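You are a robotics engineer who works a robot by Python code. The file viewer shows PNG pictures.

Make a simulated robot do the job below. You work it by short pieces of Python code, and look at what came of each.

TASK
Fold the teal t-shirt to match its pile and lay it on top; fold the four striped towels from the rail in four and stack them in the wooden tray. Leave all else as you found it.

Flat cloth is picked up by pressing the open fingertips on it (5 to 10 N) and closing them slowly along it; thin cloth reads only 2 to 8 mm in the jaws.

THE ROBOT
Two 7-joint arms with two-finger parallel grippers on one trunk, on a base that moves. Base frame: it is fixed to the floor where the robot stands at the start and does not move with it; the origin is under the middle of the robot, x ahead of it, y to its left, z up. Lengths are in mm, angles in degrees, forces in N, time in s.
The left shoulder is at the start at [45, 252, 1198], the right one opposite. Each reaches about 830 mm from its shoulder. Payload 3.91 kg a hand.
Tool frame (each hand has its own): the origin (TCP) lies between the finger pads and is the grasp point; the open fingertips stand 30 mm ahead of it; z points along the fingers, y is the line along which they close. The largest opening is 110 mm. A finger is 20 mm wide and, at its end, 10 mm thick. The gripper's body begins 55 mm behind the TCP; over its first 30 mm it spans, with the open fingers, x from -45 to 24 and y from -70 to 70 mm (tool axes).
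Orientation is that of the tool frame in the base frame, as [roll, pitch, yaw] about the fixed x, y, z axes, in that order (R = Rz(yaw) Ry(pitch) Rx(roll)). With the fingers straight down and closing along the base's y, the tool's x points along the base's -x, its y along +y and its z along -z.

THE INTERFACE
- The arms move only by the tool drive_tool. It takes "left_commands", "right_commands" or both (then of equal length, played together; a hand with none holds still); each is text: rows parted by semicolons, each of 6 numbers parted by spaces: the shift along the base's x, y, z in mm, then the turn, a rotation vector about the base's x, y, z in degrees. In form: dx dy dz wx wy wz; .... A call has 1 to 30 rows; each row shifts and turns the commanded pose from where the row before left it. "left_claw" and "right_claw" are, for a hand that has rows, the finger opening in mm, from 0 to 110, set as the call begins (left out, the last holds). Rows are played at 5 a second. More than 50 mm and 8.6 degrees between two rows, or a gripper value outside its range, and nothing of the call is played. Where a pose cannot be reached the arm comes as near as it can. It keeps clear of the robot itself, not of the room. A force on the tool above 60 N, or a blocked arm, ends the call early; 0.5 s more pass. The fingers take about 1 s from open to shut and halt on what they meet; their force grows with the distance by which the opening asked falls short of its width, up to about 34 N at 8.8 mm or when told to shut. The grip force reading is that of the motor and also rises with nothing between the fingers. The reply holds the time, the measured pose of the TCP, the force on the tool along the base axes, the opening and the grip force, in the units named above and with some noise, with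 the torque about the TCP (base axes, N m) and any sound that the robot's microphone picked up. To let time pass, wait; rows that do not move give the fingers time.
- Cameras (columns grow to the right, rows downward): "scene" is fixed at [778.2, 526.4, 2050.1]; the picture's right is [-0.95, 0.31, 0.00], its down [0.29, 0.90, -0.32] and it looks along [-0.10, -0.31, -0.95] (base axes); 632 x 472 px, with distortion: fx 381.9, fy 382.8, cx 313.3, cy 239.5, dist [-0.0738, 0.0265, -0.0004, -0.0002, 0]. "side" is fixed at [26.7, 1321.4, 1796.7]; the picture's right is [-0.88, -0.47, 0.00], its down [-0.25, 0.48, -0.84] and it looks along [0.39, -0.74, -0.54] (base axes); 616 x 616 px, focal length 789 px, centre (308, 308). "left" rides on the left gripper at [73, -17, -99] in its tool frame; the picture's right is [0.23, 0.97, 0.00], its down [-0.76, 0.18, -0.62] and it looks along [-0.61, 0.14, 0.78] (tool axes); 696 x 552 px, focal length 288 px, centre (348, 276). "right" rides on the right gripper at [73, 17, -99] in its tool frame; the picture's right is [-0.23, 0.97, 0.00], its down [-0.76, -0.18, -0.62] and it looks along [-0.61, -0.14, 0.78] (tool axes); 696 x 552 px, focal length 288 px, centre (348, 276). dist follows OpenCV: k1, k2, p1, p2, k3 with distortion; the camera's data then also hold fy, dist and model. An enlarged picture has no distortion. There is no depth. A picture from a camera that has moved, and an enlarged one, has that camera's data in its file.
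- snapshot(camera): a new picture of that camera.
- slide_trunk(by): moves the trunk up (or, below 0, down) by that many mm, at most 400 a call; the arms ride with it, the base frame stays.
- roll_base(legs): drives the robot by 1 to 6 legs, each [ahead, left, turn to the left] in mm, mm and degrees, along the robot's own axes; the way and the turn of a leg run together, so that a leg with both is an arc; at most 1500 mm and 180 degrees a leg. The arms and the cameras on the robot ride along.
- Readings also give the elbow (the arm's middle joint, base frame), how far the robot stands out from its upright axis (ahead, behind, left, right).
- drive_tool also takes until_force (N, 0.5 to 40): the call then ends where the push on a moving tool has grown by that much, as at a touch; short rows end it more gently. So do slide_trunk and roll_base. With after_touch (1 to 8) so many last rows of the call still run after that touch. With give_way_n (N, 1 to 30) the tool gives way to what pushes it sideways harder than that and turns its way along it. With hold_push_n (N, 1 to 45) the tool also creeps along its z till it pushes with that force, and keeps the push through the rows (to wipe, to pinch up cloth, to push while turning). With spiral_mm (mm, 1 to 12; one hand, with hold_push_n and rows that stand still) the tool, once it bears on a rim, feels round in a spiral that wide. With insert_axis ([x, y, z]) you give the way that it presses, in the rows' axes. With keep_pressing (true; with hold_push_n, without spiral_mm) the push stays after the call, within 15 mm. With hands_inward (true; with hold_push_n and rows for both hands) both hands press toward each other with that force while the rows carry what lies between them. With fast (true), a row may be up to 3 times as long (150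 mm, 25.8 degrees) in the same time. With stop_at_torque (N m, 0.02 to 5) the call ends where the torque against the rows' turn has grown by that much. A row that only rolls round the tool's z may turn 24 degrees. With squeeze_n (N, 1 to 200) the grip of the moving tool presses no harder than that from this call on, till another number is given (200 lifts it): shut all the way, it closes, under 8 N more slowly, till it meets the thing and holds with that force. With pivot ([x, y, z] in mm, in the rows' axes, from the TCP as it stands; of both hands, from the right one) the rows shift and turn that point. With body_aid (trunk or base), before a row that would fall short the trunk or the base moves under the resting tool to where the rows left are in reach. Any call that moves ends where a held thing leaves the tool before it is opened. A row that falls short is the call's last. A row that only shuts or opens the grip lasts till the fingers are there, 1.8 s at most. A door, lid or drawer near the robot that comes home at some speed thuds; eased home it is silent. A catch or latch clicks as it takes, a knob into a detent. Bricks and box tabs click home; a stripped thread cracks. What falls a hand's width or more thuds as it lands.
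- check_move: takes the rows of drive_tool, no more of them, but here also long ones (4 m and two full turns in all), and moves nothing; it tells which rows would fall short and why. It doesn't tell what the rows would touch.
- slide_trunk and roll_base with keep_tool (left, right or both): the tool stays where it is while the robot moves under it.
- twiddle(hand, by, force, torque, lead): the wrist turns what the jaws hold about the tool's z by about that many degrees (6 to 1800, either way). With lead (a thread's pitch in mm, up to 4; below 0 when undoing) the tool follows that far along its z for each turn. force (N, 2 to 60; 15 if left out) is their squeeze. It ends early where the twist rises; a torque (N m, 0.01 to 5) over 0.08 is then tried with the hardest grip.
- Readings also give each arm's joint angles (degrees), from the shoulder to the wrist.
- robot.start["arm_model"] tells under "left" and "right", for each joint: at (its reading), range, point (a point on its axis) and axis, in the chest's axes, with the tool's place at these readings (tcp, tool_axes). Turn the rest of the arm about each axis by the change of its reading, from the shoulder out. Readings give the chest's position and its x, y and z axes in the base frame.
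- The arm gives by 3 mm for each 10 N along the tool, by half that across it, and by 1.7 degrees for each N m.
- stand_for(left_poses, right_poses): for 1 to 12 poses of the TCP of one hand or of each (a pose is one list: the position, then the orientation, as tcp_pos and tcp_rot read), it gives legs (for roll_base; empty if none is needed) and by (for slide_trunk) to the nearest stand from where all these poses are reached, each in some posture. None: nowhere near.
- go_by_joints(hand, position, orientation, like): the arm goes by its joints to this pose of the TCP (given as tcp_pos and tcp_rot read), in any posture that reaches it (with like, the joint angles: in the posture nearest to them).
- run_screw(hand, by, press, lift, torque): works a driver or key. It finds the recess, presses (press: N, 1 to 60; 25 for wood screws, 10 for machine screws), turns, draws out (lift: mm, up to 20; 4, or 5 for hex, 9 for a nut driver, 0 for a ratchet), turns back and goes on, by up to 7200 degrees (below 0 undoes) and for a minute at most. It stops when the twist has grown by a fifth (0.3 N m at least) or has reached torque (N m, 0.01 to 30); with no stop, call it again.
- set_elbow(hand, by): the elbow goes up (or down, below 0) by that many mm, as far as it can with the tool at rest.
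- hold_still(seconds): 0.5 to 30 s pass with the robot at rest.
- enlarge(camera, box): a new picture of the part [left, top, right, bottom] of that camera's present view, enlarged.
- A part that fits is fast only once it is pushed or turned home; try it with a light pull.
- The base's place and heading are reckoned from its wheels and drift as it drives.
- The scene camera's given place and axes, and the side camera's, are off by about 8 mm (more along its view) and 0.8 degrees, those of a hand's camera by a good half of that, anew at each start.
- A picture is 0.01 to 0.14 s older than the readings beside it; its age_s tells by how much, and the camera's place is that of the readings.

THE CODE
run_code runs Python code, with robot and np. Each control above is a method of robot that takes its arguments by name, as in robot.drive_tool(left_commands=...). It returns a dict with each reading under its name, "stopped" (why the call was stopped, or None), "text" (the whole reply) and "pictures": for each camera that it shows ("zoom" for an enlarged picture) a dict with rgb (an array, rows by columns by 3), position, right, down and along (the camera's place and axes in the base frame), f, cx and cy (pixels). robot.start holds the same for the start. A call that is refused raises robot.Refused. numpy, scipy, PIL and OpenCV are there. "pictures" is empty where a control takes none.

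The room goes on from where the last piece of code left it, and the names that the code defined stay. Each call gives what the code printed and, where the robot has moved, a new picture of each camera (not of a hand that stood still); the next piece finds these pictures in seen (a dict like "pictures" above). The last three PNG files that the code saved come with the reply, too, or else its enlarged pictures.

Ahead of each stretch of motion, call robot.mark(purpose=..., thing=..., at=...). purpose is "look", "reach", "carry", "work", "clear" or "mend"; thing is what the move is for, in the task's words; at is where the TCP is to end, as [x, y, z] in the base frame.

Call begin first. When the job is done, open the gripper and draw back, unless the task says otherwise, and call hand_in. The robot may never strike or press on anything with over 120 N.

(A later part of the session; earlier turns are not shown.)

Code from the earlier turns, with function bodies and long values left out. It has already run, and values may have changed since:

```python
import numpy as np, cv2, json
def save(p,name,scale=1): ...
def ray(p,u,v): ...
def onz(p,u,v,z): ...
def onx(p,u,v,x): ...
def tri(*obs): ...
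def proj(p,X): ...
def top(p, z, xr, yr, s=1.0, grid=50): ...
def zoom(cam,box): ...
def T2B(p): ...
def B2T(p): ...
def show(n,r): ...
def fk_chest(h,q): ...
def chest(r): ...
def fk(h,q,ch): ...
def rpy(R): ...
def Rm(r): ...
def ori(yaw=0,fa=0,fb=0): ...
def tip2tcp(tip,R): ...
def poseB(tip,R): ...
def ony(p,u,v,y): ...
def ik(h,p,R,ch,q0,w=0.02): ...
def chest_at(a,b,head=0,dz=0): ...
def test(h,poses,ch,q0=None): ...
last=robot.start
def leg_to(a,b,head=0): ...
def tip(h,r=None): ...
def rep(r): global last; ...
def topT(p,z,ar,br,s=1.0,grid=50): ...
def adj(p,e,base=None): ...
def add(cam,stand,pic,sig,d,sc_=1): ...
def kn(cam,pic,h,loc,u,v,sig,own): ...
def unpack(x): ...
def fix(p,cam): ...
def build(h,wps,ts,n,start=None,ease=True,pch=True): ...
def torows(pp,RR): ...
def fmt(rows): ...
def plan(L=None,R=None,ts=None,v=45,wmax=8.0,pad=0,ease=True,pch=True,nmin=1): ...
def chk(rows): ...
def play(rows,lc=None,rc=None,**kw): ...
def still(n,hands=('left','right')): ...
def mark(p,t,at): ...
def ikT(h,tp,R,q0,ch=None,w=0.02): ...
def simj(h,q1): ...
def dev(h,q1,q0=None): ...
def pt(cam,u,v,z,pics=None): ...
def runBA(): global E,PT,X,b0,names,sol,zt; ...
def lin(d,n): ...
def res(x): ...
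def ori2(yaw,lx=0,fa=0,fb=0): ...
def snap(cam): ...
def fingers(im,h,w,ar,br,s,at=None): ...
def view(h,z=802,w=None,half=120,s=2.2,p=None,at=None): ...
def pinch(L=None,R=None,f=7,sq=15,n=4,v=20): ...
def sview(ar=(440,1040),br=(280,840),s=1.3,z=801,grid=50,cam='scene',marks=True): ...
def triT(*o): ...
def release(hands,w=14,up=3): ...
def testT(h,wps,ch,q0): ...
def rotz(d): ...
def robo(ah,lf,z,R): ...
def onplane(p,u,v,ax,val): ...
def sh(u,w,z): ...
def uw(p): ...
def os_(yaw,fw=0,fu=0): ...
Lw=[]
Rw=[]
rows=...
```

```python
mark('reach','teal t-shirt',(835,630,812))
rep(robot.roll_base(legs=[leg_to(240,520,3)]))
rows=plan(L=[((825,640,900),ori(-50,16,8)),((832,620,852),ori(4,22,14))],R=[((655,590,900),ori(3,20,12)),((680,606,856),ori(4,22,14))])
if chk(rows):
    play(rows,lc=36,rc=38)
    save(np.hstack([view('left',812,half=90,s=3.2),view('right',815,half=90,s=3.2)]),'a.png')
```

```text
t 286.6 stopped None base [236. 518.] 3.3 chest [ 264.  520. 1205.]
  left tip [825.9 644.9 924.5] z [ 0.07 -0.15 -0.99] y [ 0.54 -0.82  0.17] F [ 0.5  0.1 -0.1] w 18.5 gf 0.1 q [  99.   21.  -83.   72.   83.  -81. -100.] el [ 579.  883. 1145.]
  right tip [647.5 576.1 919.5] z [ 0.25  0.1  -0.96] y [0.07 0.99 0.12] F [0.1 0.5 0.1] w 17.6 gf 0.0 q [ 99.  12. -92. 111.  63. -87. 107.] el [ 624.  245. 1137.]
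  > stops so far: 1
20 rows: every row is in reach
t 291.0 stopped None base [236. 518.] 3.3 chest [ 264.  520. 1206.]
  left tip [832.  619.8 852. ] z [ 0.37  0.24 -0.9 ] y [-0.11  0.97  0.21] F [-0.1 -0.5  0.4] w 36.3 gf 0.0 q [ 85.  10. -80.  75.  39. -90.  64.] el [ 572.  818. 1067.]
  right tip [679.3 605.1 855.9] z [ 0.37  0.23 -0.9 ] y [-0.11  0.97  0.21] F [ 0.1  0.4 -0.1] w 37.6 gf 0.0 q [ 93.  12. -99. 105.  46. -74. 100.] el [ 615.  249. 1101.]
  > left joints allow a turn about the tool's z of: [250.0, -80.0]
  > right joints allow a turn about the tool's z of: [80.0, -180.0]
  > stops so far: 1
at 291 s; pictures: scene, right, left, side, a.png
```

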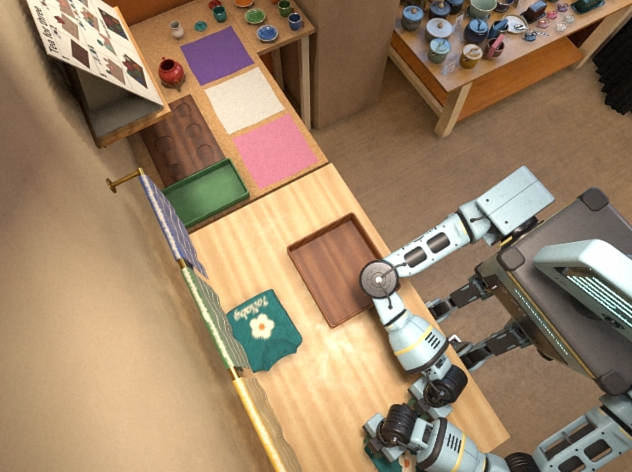

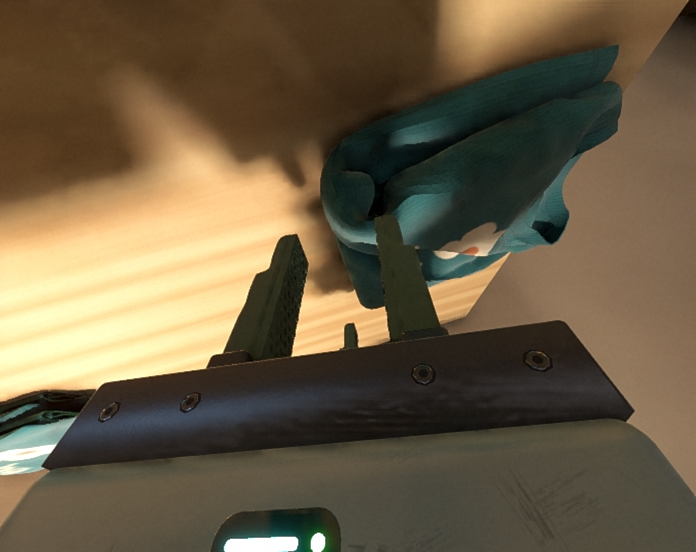

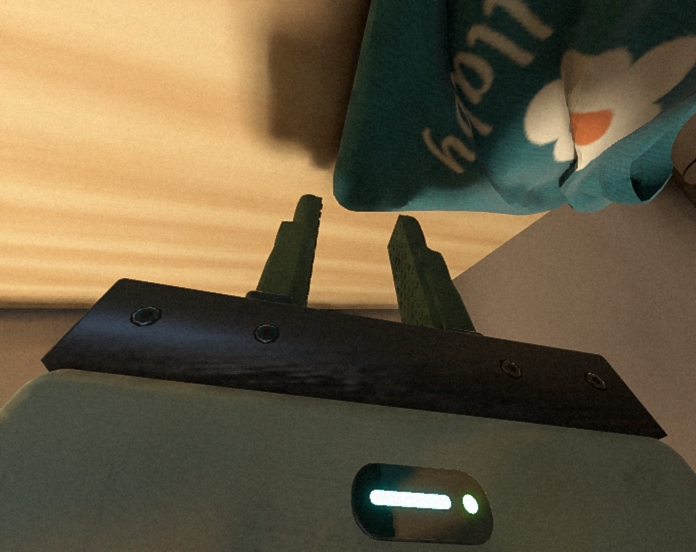

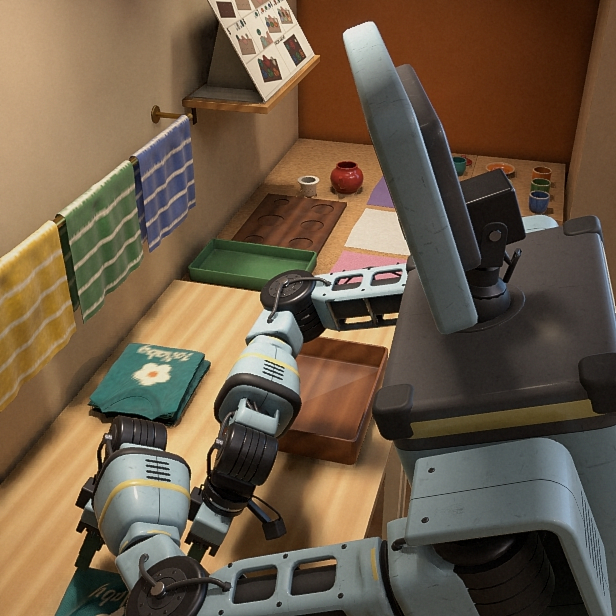

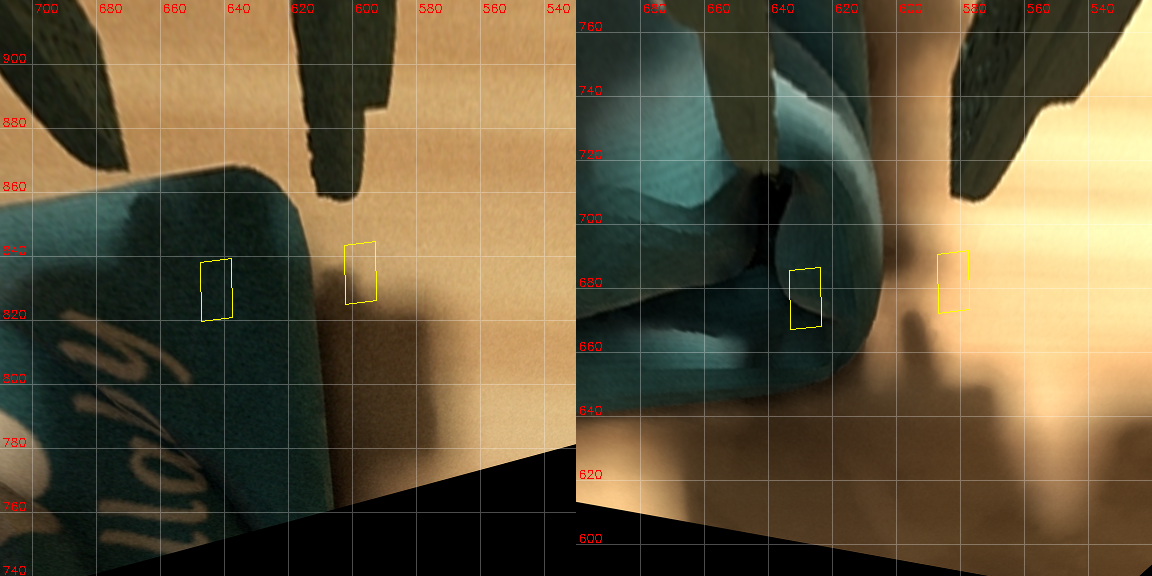

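```python
pinch(L=[((833,627,810),ori(4,22,14))],R=[((684,616,810),ori(4,22,14))],f=7,sq=18)
pl,pr_=tip('left')[0],tip('right')[0]
if last['left_grip_width']>1.5 and last['right_grip_width']>1.5:
    mark('carry','teal t-shirt',(1018,80,836))
    rows=plan(L=[(pl+[6,-22,14],ori(4,24,15))],R=[(pr_+[6,-22,14],ori(4,23,15))],v=12)
    if chk(rows): play(rows)
save(snap('right'),'a.png',1.3);save(snap('left'),'b.png',1.3)
```

```text
t 292.1 stopped None base [236. 518.] 3.3 chest [ 264.  520. 1206.]
  left tip [833.1 626.5 810.7] z [ 0.37  0.24 -0.9 ] y [-0.11  0.97  0.21] F [ 0.7 -0.6  1. ] w 36.3 gf 0.1 q [ 82.  10. -81.  71.  37. -85.  63.] el [ 563.  816. 1049.]
  right tip [684.1 616.3 810.6] z [ 0.37  0.24 -0.9 ] y [-0.11  0.97  0.21] F [-0.9  0.2  0.2] w 37.6 gf 0.0 q [  89.    9. -101.   98.   43.  -69.   99.] el [ 608.  263. 1078.]
  > left joints allow a turn about the tool's z of: [250.0, -90.0]
  > right joints allow a turn about the tool's z of: [80.0, -170.0]
  > stops so far: 1
t 293.3 stopped None base [236. 518.] 3.3 chest [ 262.  519. 1206.]
  left tip [833.2 626.6 809. ] z [ 0.37  0.23 -0.9 ] y [-0.11  0.97  0.21] F [-1.4 -1.3  6.5] w 36.3 gf 0.0 q [ 82.  10. -81.  71.  37. -85.  63.] el [ 563.  816. 1048.]
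  right tip [684.8 617.3 806.9] z [ 0.37  0.24 -0.9 ] y [-0.11  0.97  0.21] F [-1.7 -0.4  4.7] w 37.6 gf 0.1 q [  89.    9. -101.   97.   43.  -68.   99.] el [ 606.  265. 1075.]
  > left joints allow a turn about the tool's z of: [250.0, -80.0]
  > right joints allow a turn about the tool's z of: [80.0, -170.0]
  > stops so far: 1
t 296.0 stopped None base [236. 518.] 3.3 chest [ 262.  520. 1206.]
  left tip [835.1 627.6 809.8] z [ 0.38  0.24 -0.9 ] y [-0.11  0.97  0.21] F [0.3 0.9 9.6] w 8.6 gf 17.7 q [ 82.  10. -81.  70.  36. -85.  63.] el [ 563.  815. 1048.]
  right tip [687.6 619.6 805. ] z [ 0.37  0.25 -0.9 ] y [-0.12  0.97  0.22] F [0.1 1.2 6.7] w 9.2 gf 18.2 q [  89.    9. -101.   96.   42.  -68.   98.] el [ 606.  265. 1073.]
  > left joints allow a turn about the tool's z of: [250.0, -90.0]
  > right joints allow a turn about the tool's z of: [80.0, -170.0]
  > stops so far: 1
4 rows: every row is in reach
t 297.3 stopped None base [236. 518.] 3.3 chest [ 263.  520. 1206.]
  left tip [840.1 605.4 820.3] z [ 0.39  0.25 -0.88] y [-0.12  0.97  0.23] F [ 1.6 -1.1  0.4] w 6.8 gf 16.2 q [ 83.   6. -81.  68.  35. -86.  64.] el [ 568.  793. 1053.]
  right tip [693.4 596.4 815.6] z [ 0.39  0.24 -0.89] y [-0.11  0.97  0.22] F [-1.5  1.1 -0.2] w 8.6 gf 16.3 q [  89.   13. -101.  101.   41.  -68.   99.] el [ 607.  241. 1079.]
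  > left joints allow a turn about the tool's z of: [250.0, -80.0]
  > right joints allow a turn about the tool's z of: [80.0, -170.0]
  > stops so far: 1
at 298 s; pictures: scene, right, left, side, a.png, b.png
```

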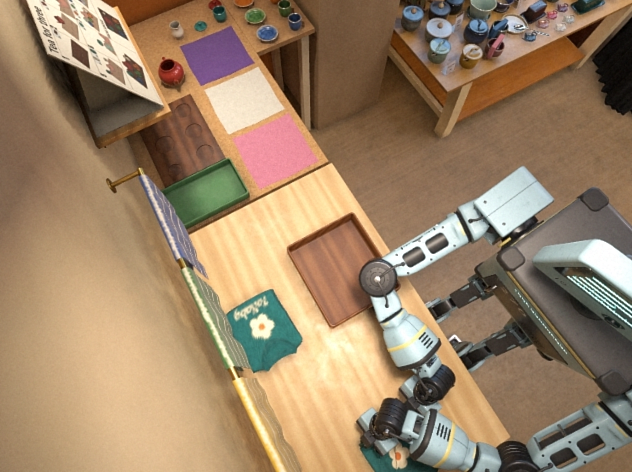

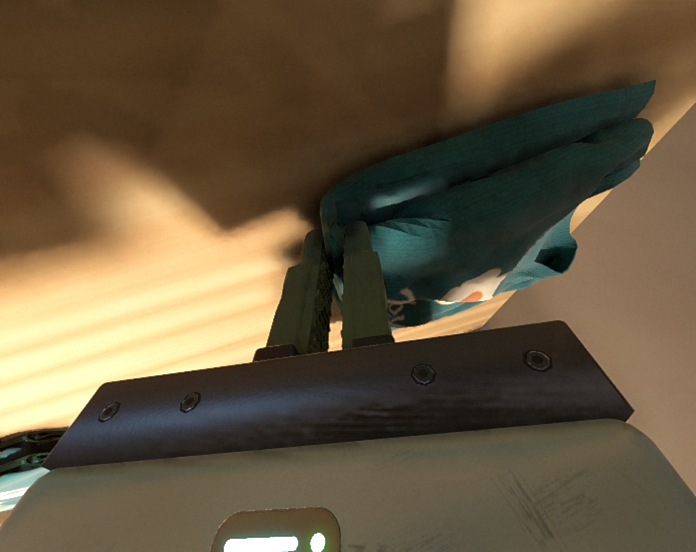

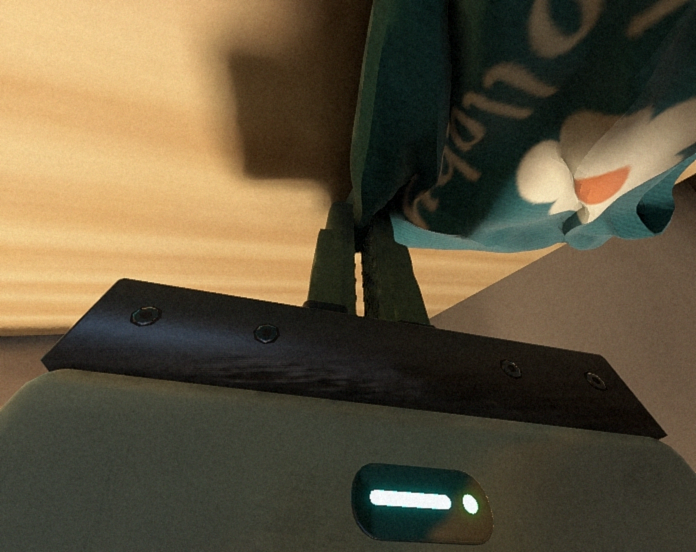

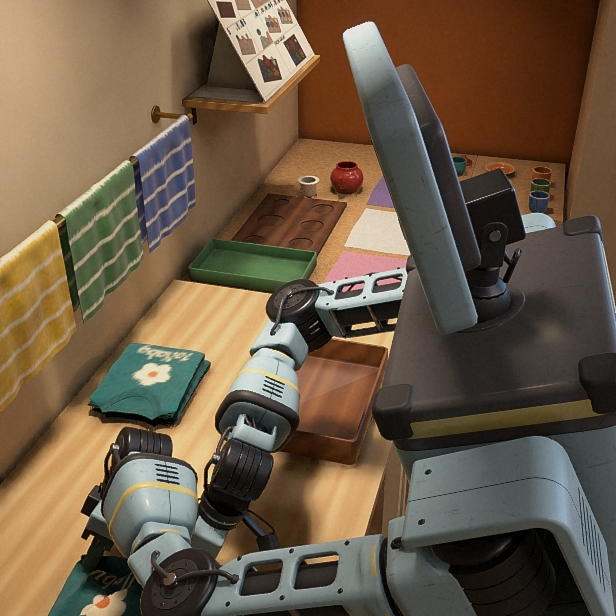

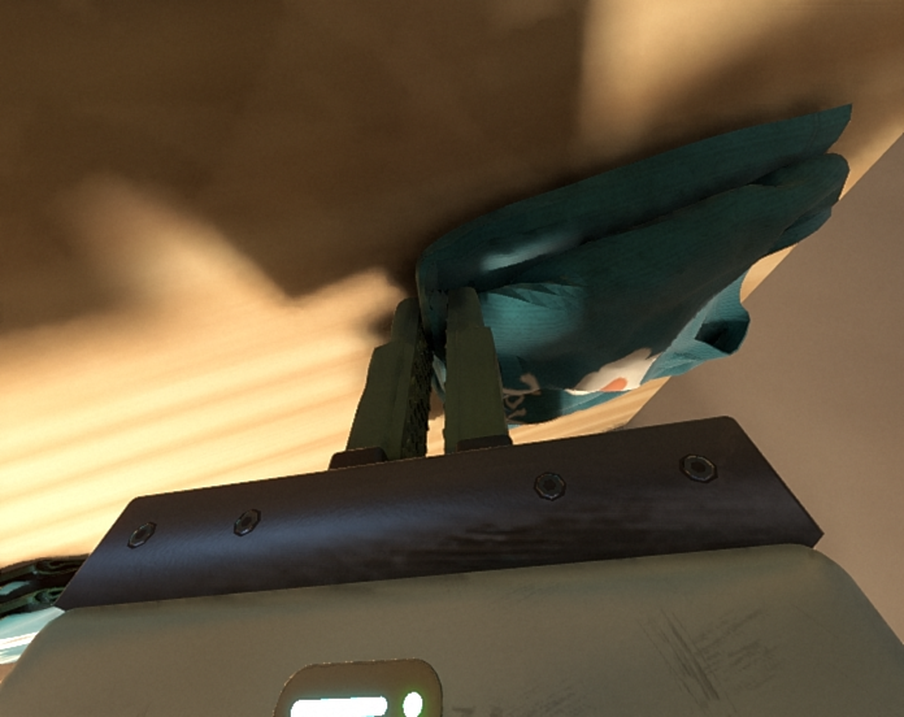

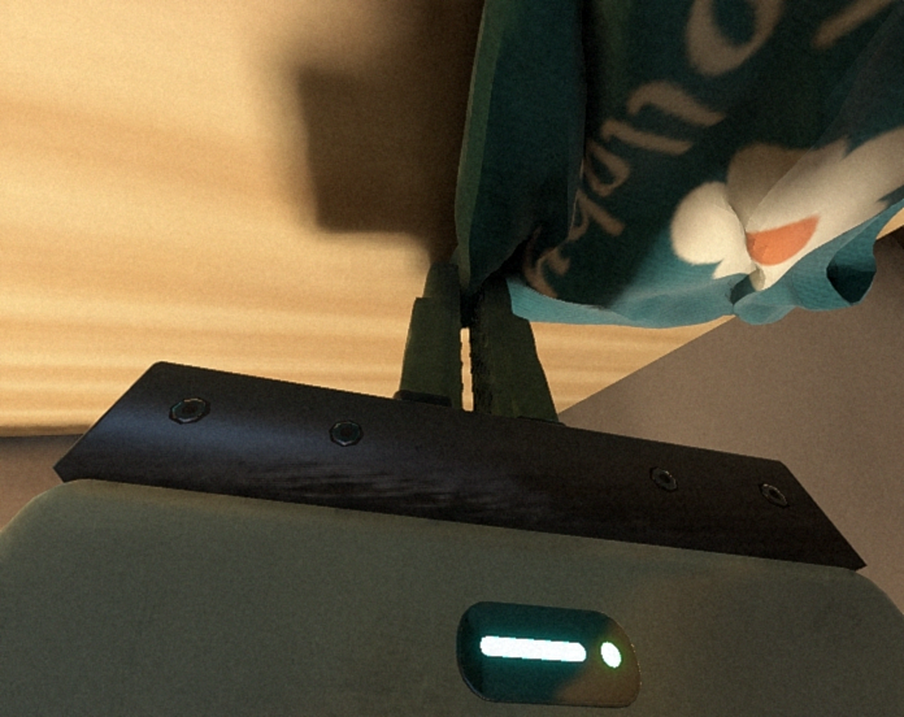

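```python
pl,pr_=tip('left')[0],tip('right')[0]
rows=plan(L=[(pl+[8,-14,4],ori(4,28,15)),(pl+[45,-68,6],ori(4,33,15))],R=[(pr_+[6,-14,6],ori(4,32,15)),(pr_+[42,-68,10],ori(4,36,15))],v=16)
if chk(rows):
    r=play(rows)
    print(robot.hold_still(seconds=0.5)['text'])
save(zoom('side',[40,380,300,616]),'a.png',1.5)
```

```text
7 rows: every row is in reach
t 301.2 stopped None base [236. 518.] 3.3 chest [ 264.  520. 1205.]
  left tip [885.7 538.2 826.2] z [ 0.54  0.24 -0.81] y [-0.13  0.97  0.2 ] F [-0.  -0.5  0.3] w 6.8 gf 15.7 q [ 84.  -8. -82.  49.  27. -76.  65.] el [ 567.  714. 1061.]
  right tip [735.7 528.6 826.1] z [ 0.57  0.25 -0.78] y [-0.14  0.97  0.2 ] F [ 0.2  0.3 -0.5] w 8.6 gf 15.9 q [  91.   24. -105.  108.   26.  -66.  103.] el [ 600.  180. 1090.]
  > left joints allow a turn about the tool's z of: [250.0, -90.0]
  > right joints allow a turn about the tool's z of: [80.0, -170.0]
  > stops so far: 1
time: 301.8
left_tcp_pos: [747.3, 692.4, 850.1]
left_tcp_rot: [165.9, 33.8, -169.0]
left_force: [0.1, -0.5, 0.4]
left_mean force: [0.16, -0.39, 0.26]
left_moment: [0.01, 0.06, 0.02]
left_grip_width: 6.8
left_grip_force: 16.0
left_joint angles: [84.1, -7.9, -82.2, 49.1, 26.8, -76.2, 65.2]
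left_elbow: [415.0, 812.1, 1061.1]
right_tcp_pos: [601.1, 653.0, 849.4]
right_tcp_rot: [165.4, 36.1, -169.2]
right_force: [0.1, 0.2, -0.5]
right_mean force: [0.08, 0.29, -0.47]
right_moment: [-0.03, -0.02, -0.01]
right_grip_width: 8.6
right_grip_force: 16.1
right_joint angles: [91.1, 23.5, -105.1, 108.2, 26.0, -66.0, 103.1]
right_elbow: [552.2, 295.0, 1090.0]
trunk travel left (down, up): [-456.0, 59.0]
robot x, y, heading: [129.1, 554.0, 14.7]
stands out: [660.0, 280.0, 310.0, 420.0]
chest position: [155.9, 561.7, 1205.2]
chest axes: [[0.9106, 0.2375, -0.3383], [-0.2523, 0.9676, 0.0], [0.3274, 0.0854, 0.941]]
stops so far: 1
at 302 s; pictures: scene, right, left, side, a.png
```

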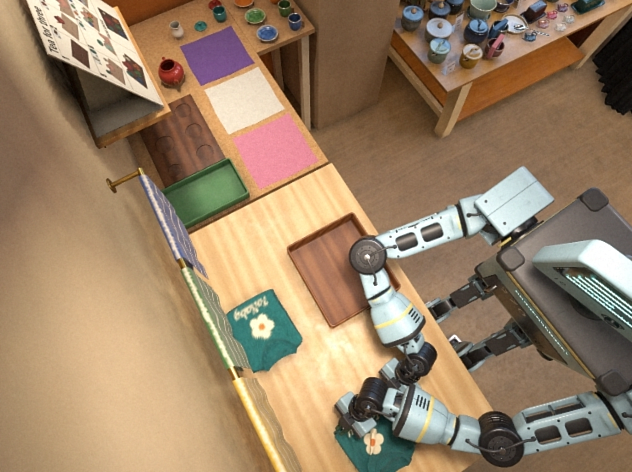

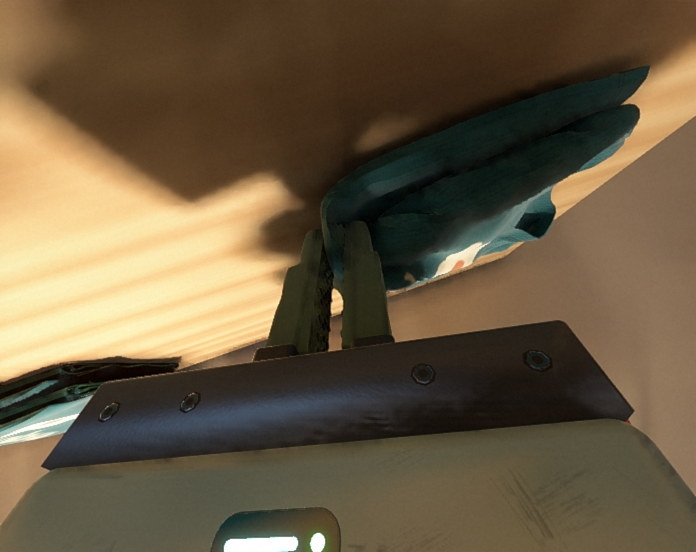

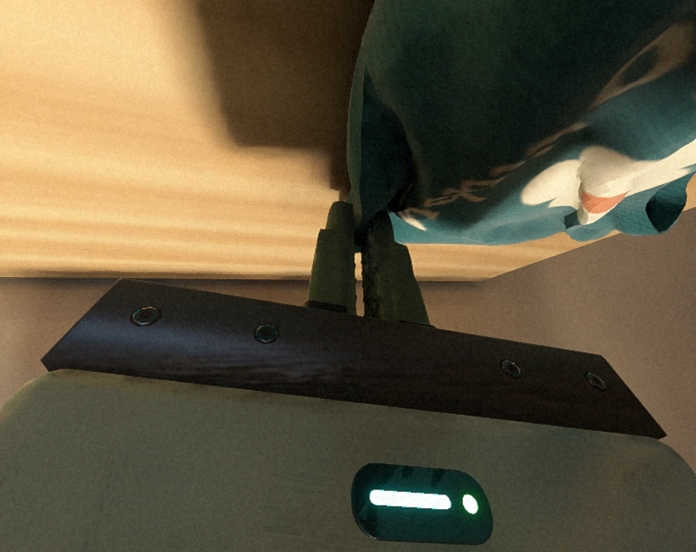

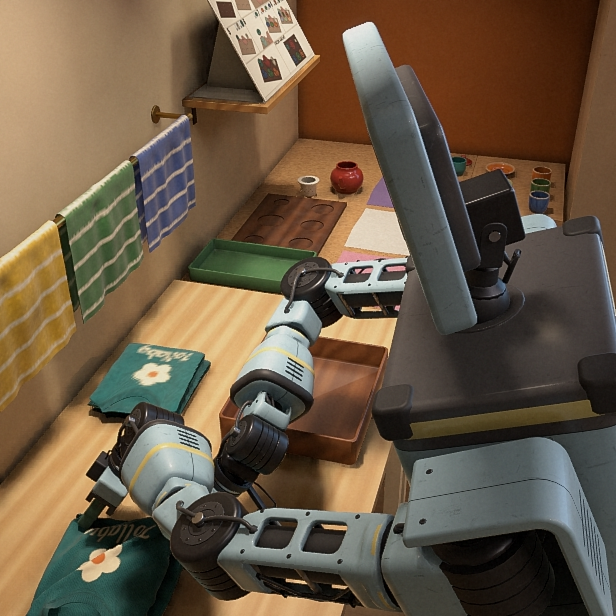

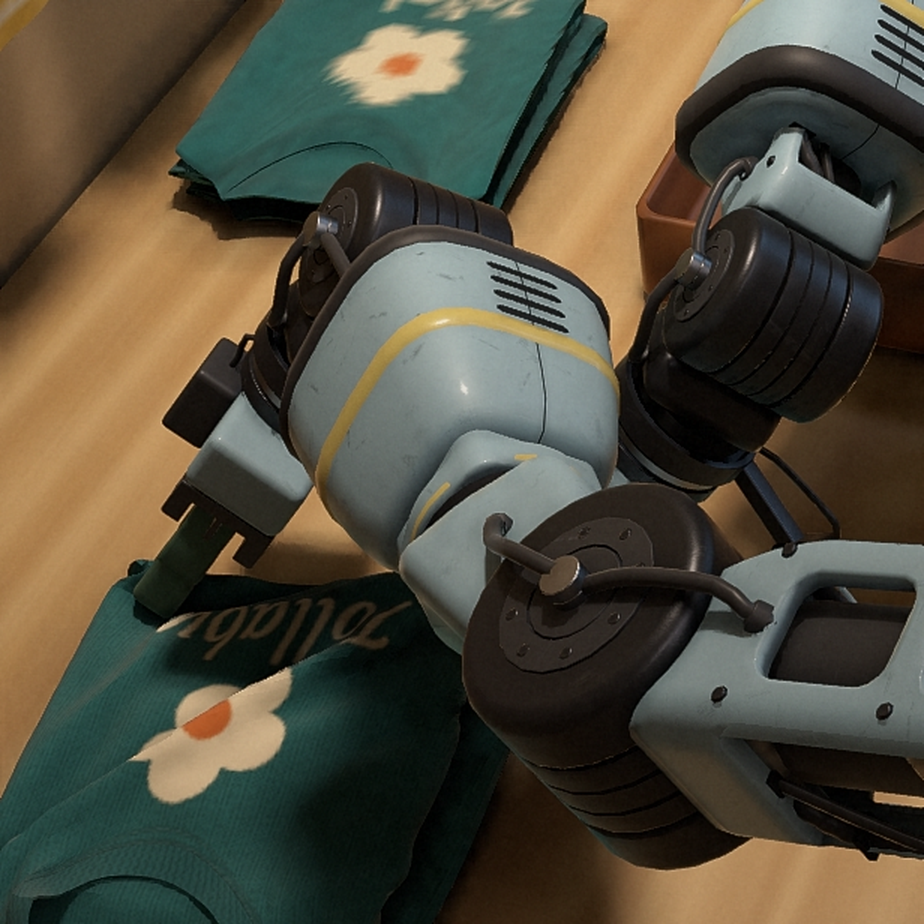

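```python
pl,pr_=tip('left')[0],tip('right')[0]
rows=plan(L=[(pl+[32,-14,0],ori(4,34,7))],R=[(pr_+[32,-12,4],ori(4,36,12))],v=12)
if chk(rows):
    play(rows)
    rep(robot.roll_base(legs=[leg_to(343,345,3.3)]))
save(sview((760,1100),(200,640),2.3,z=815),'a.png')
save(zoom('side',[0,330,270,600]),'b.png',1.5)
```

```text
4 rows: every row is in reach
t 303.1 stopped None base [236. 518.] 3.3 chest [ 264.  520. 1205.]
  left tip [918.  524.2 825.5] z [ 0.56  0.12 -0.82] y [-0.1   0.99  0.08] F [-0.1 -0.6  0.3] w 6.8 gf 15.5 q [ 85. -11. -78.  39.  30. -65.  60.] el [ 567.  697. 1068.]
  right tip [767.1 516.3 829.1] z [ 0.58  0.19 -0.79] y [-0.12  0.98  0.15] F [ 0.3  0.  -0.5] w 8.6 gf 15.4 q [  93.   23. -104.  104.   29.  -66.   99.] el [ 603.  182. 1098.]
  > left joints allow a turn about the tool's z of: [240.0, -120.0]
  > right joints allow a turn about the tool's z of: [80.0, -180.0]
  > stops so far: 1
t 305.5 stopped None base [346. 341.] 3.3 chest [ 371.  341. 1205.]
  left tip [1025.6  345.1  826.4] z [ 0.56  0.12 -0.82] y [-0.09  0.99  0.08] F [ 0.  -0.8  0.5] w 6.8 gf 16.2 q [ 85. -11. -78.  39.  30. -65.  60.] el [ 675.  518. 1069.]
  right tip [875.2 337.8 829.8] z [ 0.59  0.19 -0.79] y [-0.12  0.98  0.15] F [ 0.3  0.4 -0.1] w 8.6 gf 15.7 q [  93.   23. -104.  103.   29.  -66.   99.] el [ 712.    3. 1098.]
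  > stops so far: 1
at 306 s; pictures: scene, right, left, side, a.png, b.png
```

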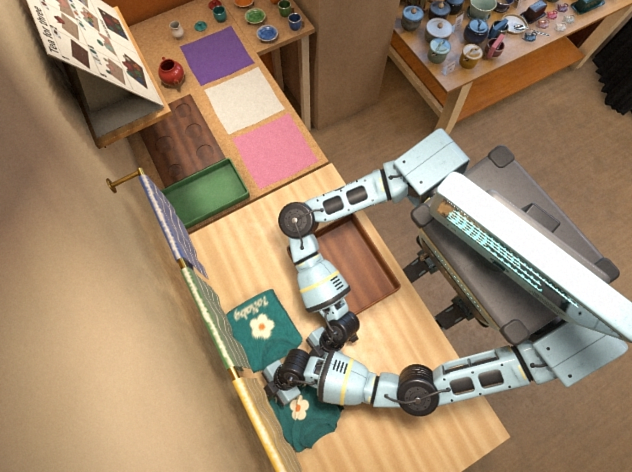

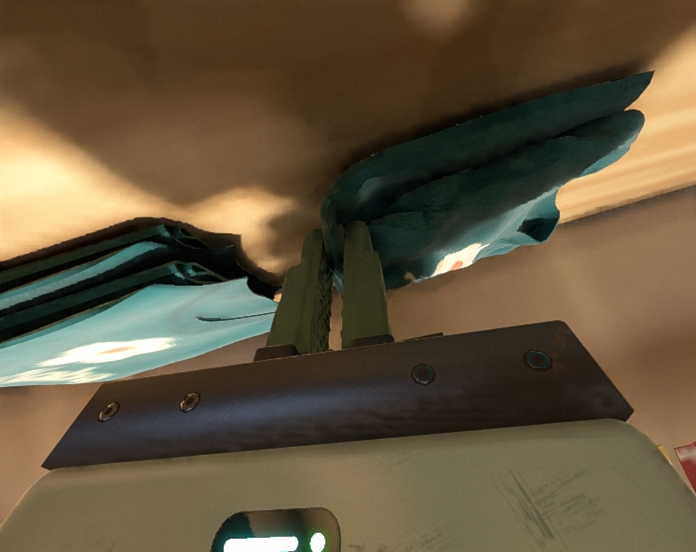

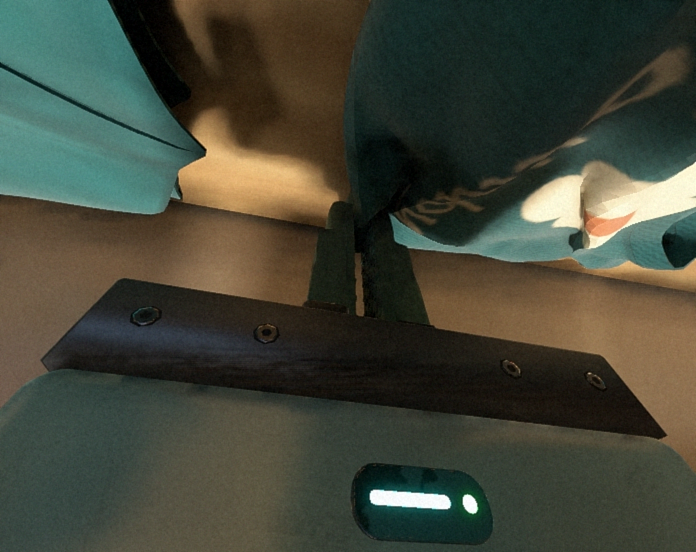

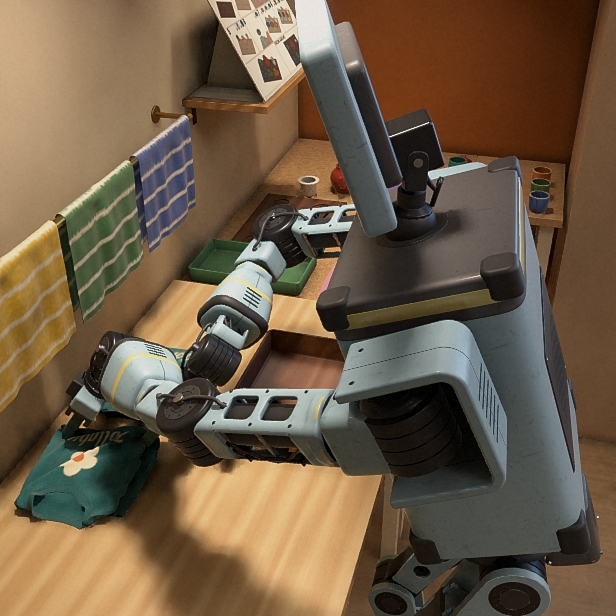

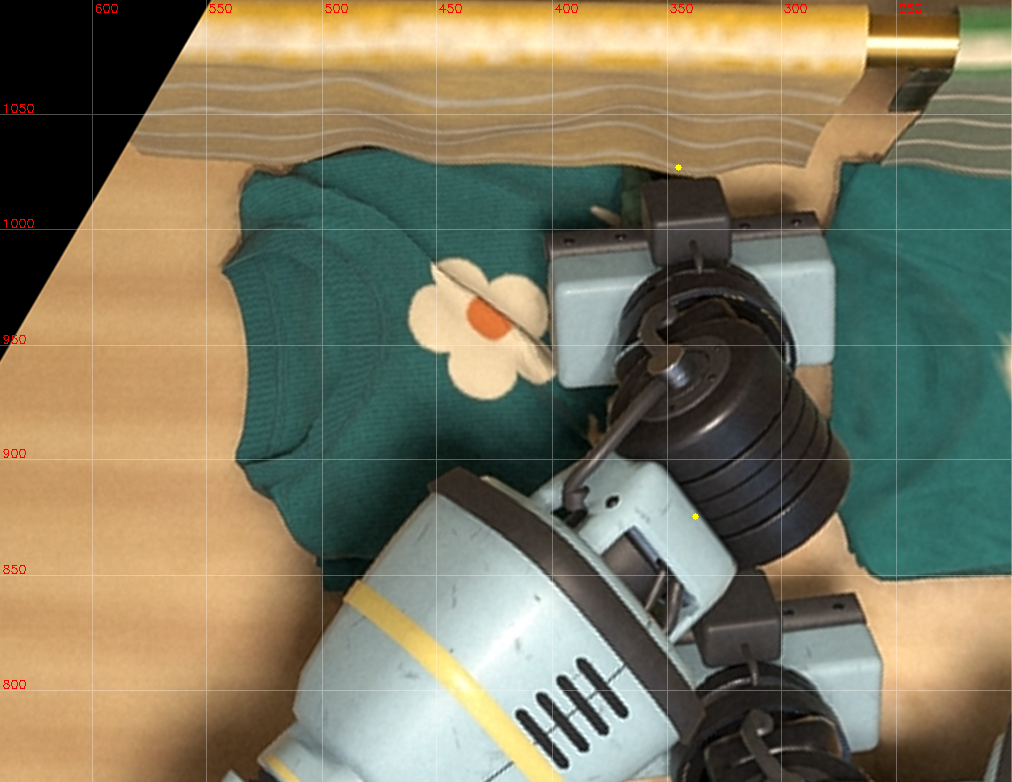

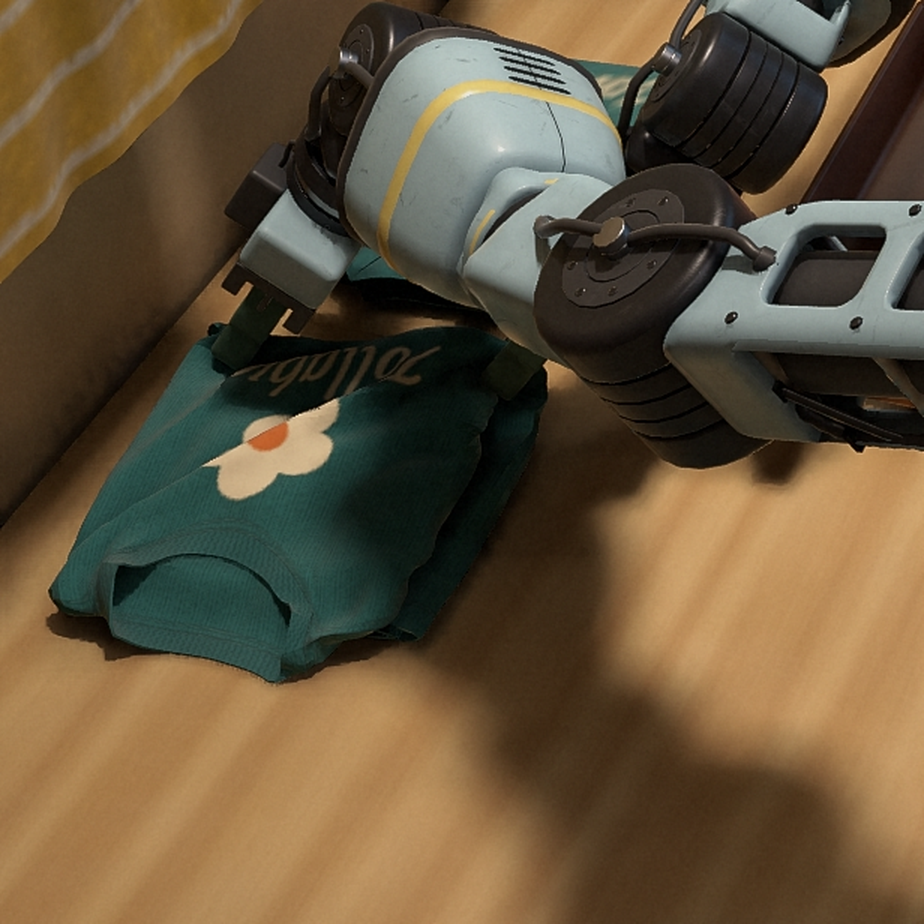

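```python
pl,pr_=tip('left')[0],tip('right')[0]
rows=plan(L=[((1025,336,860),ori(4,35,7))],R=[((875,328,862),ori(4,36,12))],v=14)
if chk(rows):
    play(rows)
    rep(robot.roll_base(legs=[leg_to(345,120,3.3)],until_force=6))
save(sview((760,1100),(0,440),2.3,z=835),'a.png')
save(zoom('side',[40,250,290,500]),'b.png',1.5)
```

```text
4 rows: every row is in reach
t 307.9 stopped None base [346. 341.] 3.3 chest [ 372.  340. 1205.]
  left tip [1025.4  335.5  859.7] z [ 0.57  0.12 -0.81] y [-0.1   0.99  0.08] F [ 0.2 -0.5  0. ] w 6.8 gf 16.3 q [ 87. -10. -77.  44.  29. -70.  61.] el [ 681.  524. 1079.]
  right tip [875.8 326.9 861.5] z [ 0.58  0.19 -0.79] y [-0.12  0.98  0.15] F [ 0.5  0.5 -0.7] w 8.6 gf 15.9 q [  95.   26. -102.  108.   33.  -68.   97.] el [ 712.  -11. 1114.]
  > left joints allow a turn about the tool's z of: [240.0, -70.0]
  > right joints allow a turn about the tool's z of: [10.0, -170.0]
  > stops so far: 1
t 312.9 stopped None base [344. 116.] 3.1 chest [ 369.  118. 1205.]
  left tip [1022.5  110.2  859.5] z [ 0.57  0.12 -0.81] y [-0.09  0.99  0.08] F [ 0.2 -0.7  0.8] w 6.8 gf 16.0 q [ 87. -10. -77.  44.  29. -70.  61.] el [ 679.  299. 1079.]
  right tip [872.7 102.3 861.3] z [ 0.59  0.19 -0.79] y [-0.11  0.98  0.15] F [ 0.3  0.5 -0.3] w 8.6 gf 15.7 q [  95.   26. -102.  108.   33.  -68.   97.] el [ 708. -235. 1114.]
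  > stops so far: 1
at 313 s; pictures: scene, right, left, side, a.png, b.png
```

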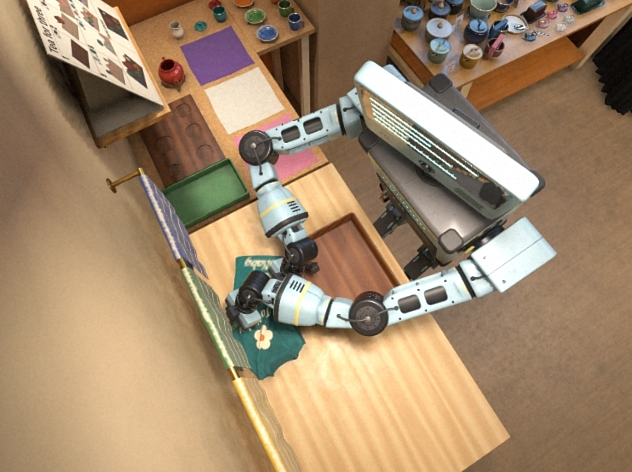

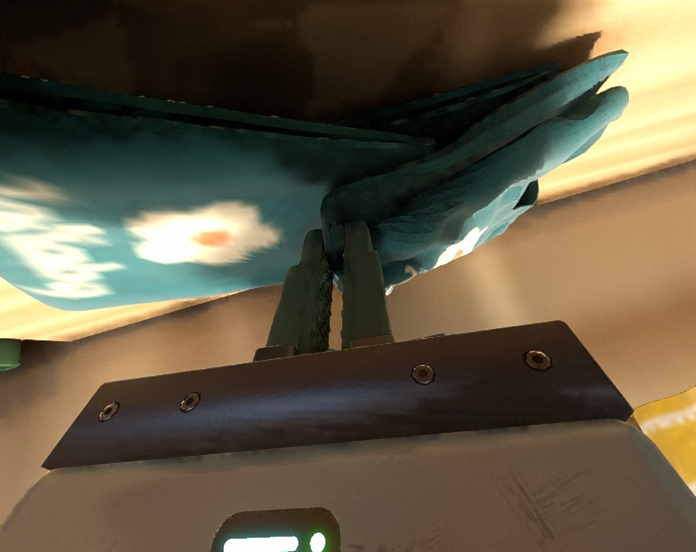

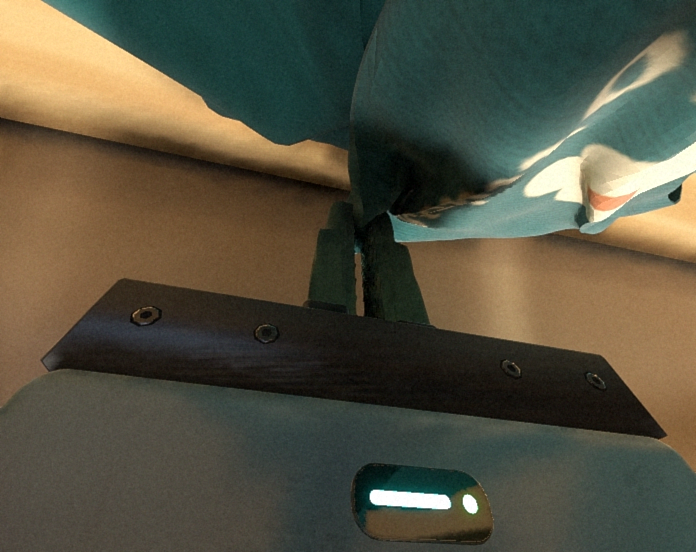

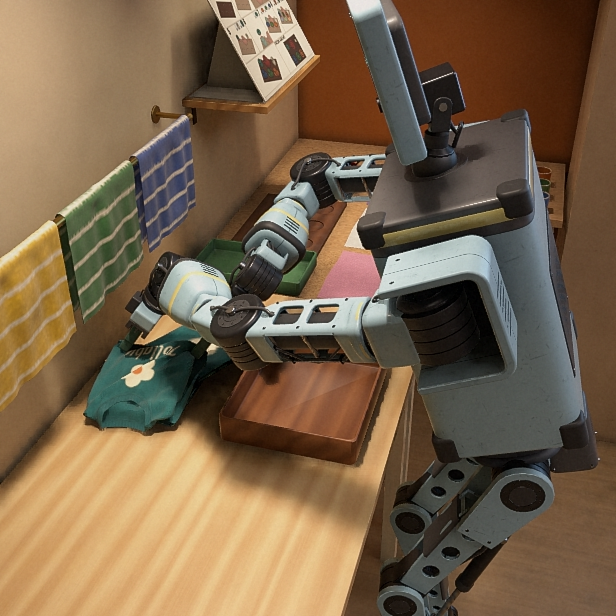

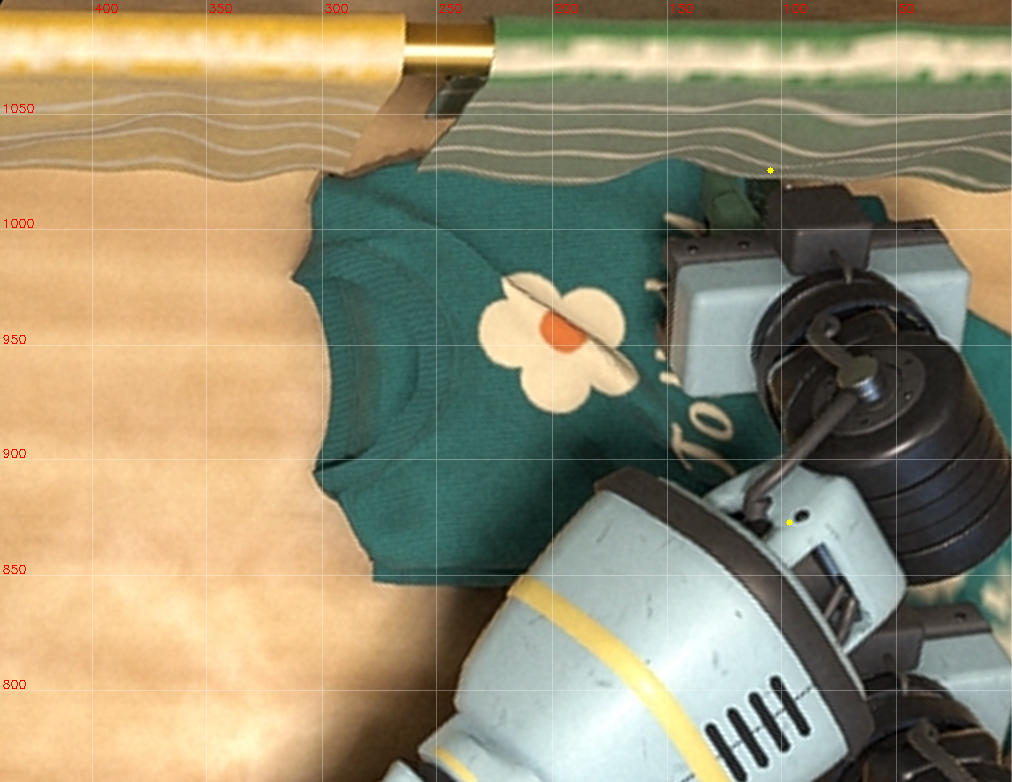

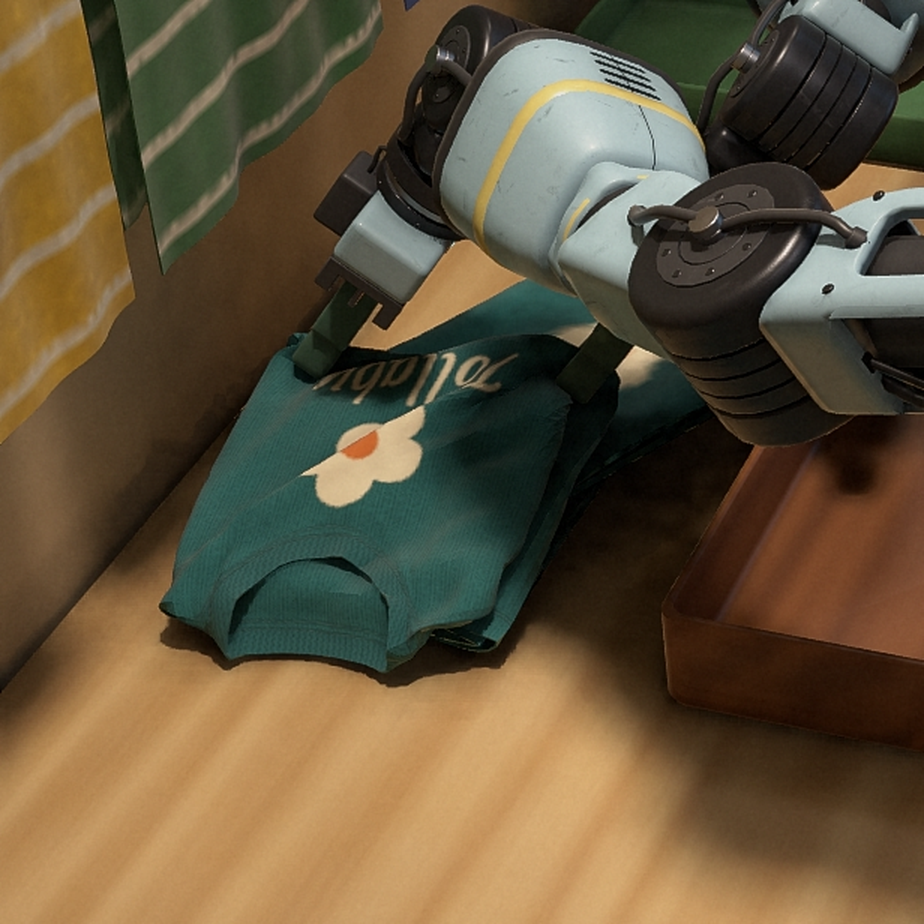

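```python
save(sview((700,1100),(-160,340),2.1,z=828),'a.png')
save(snap('right'),'b.png',1.6)
save(snap('left'),'c.png',1.5)
```

```text
at 313 s; pictures: a.png, b.png, c.png
```

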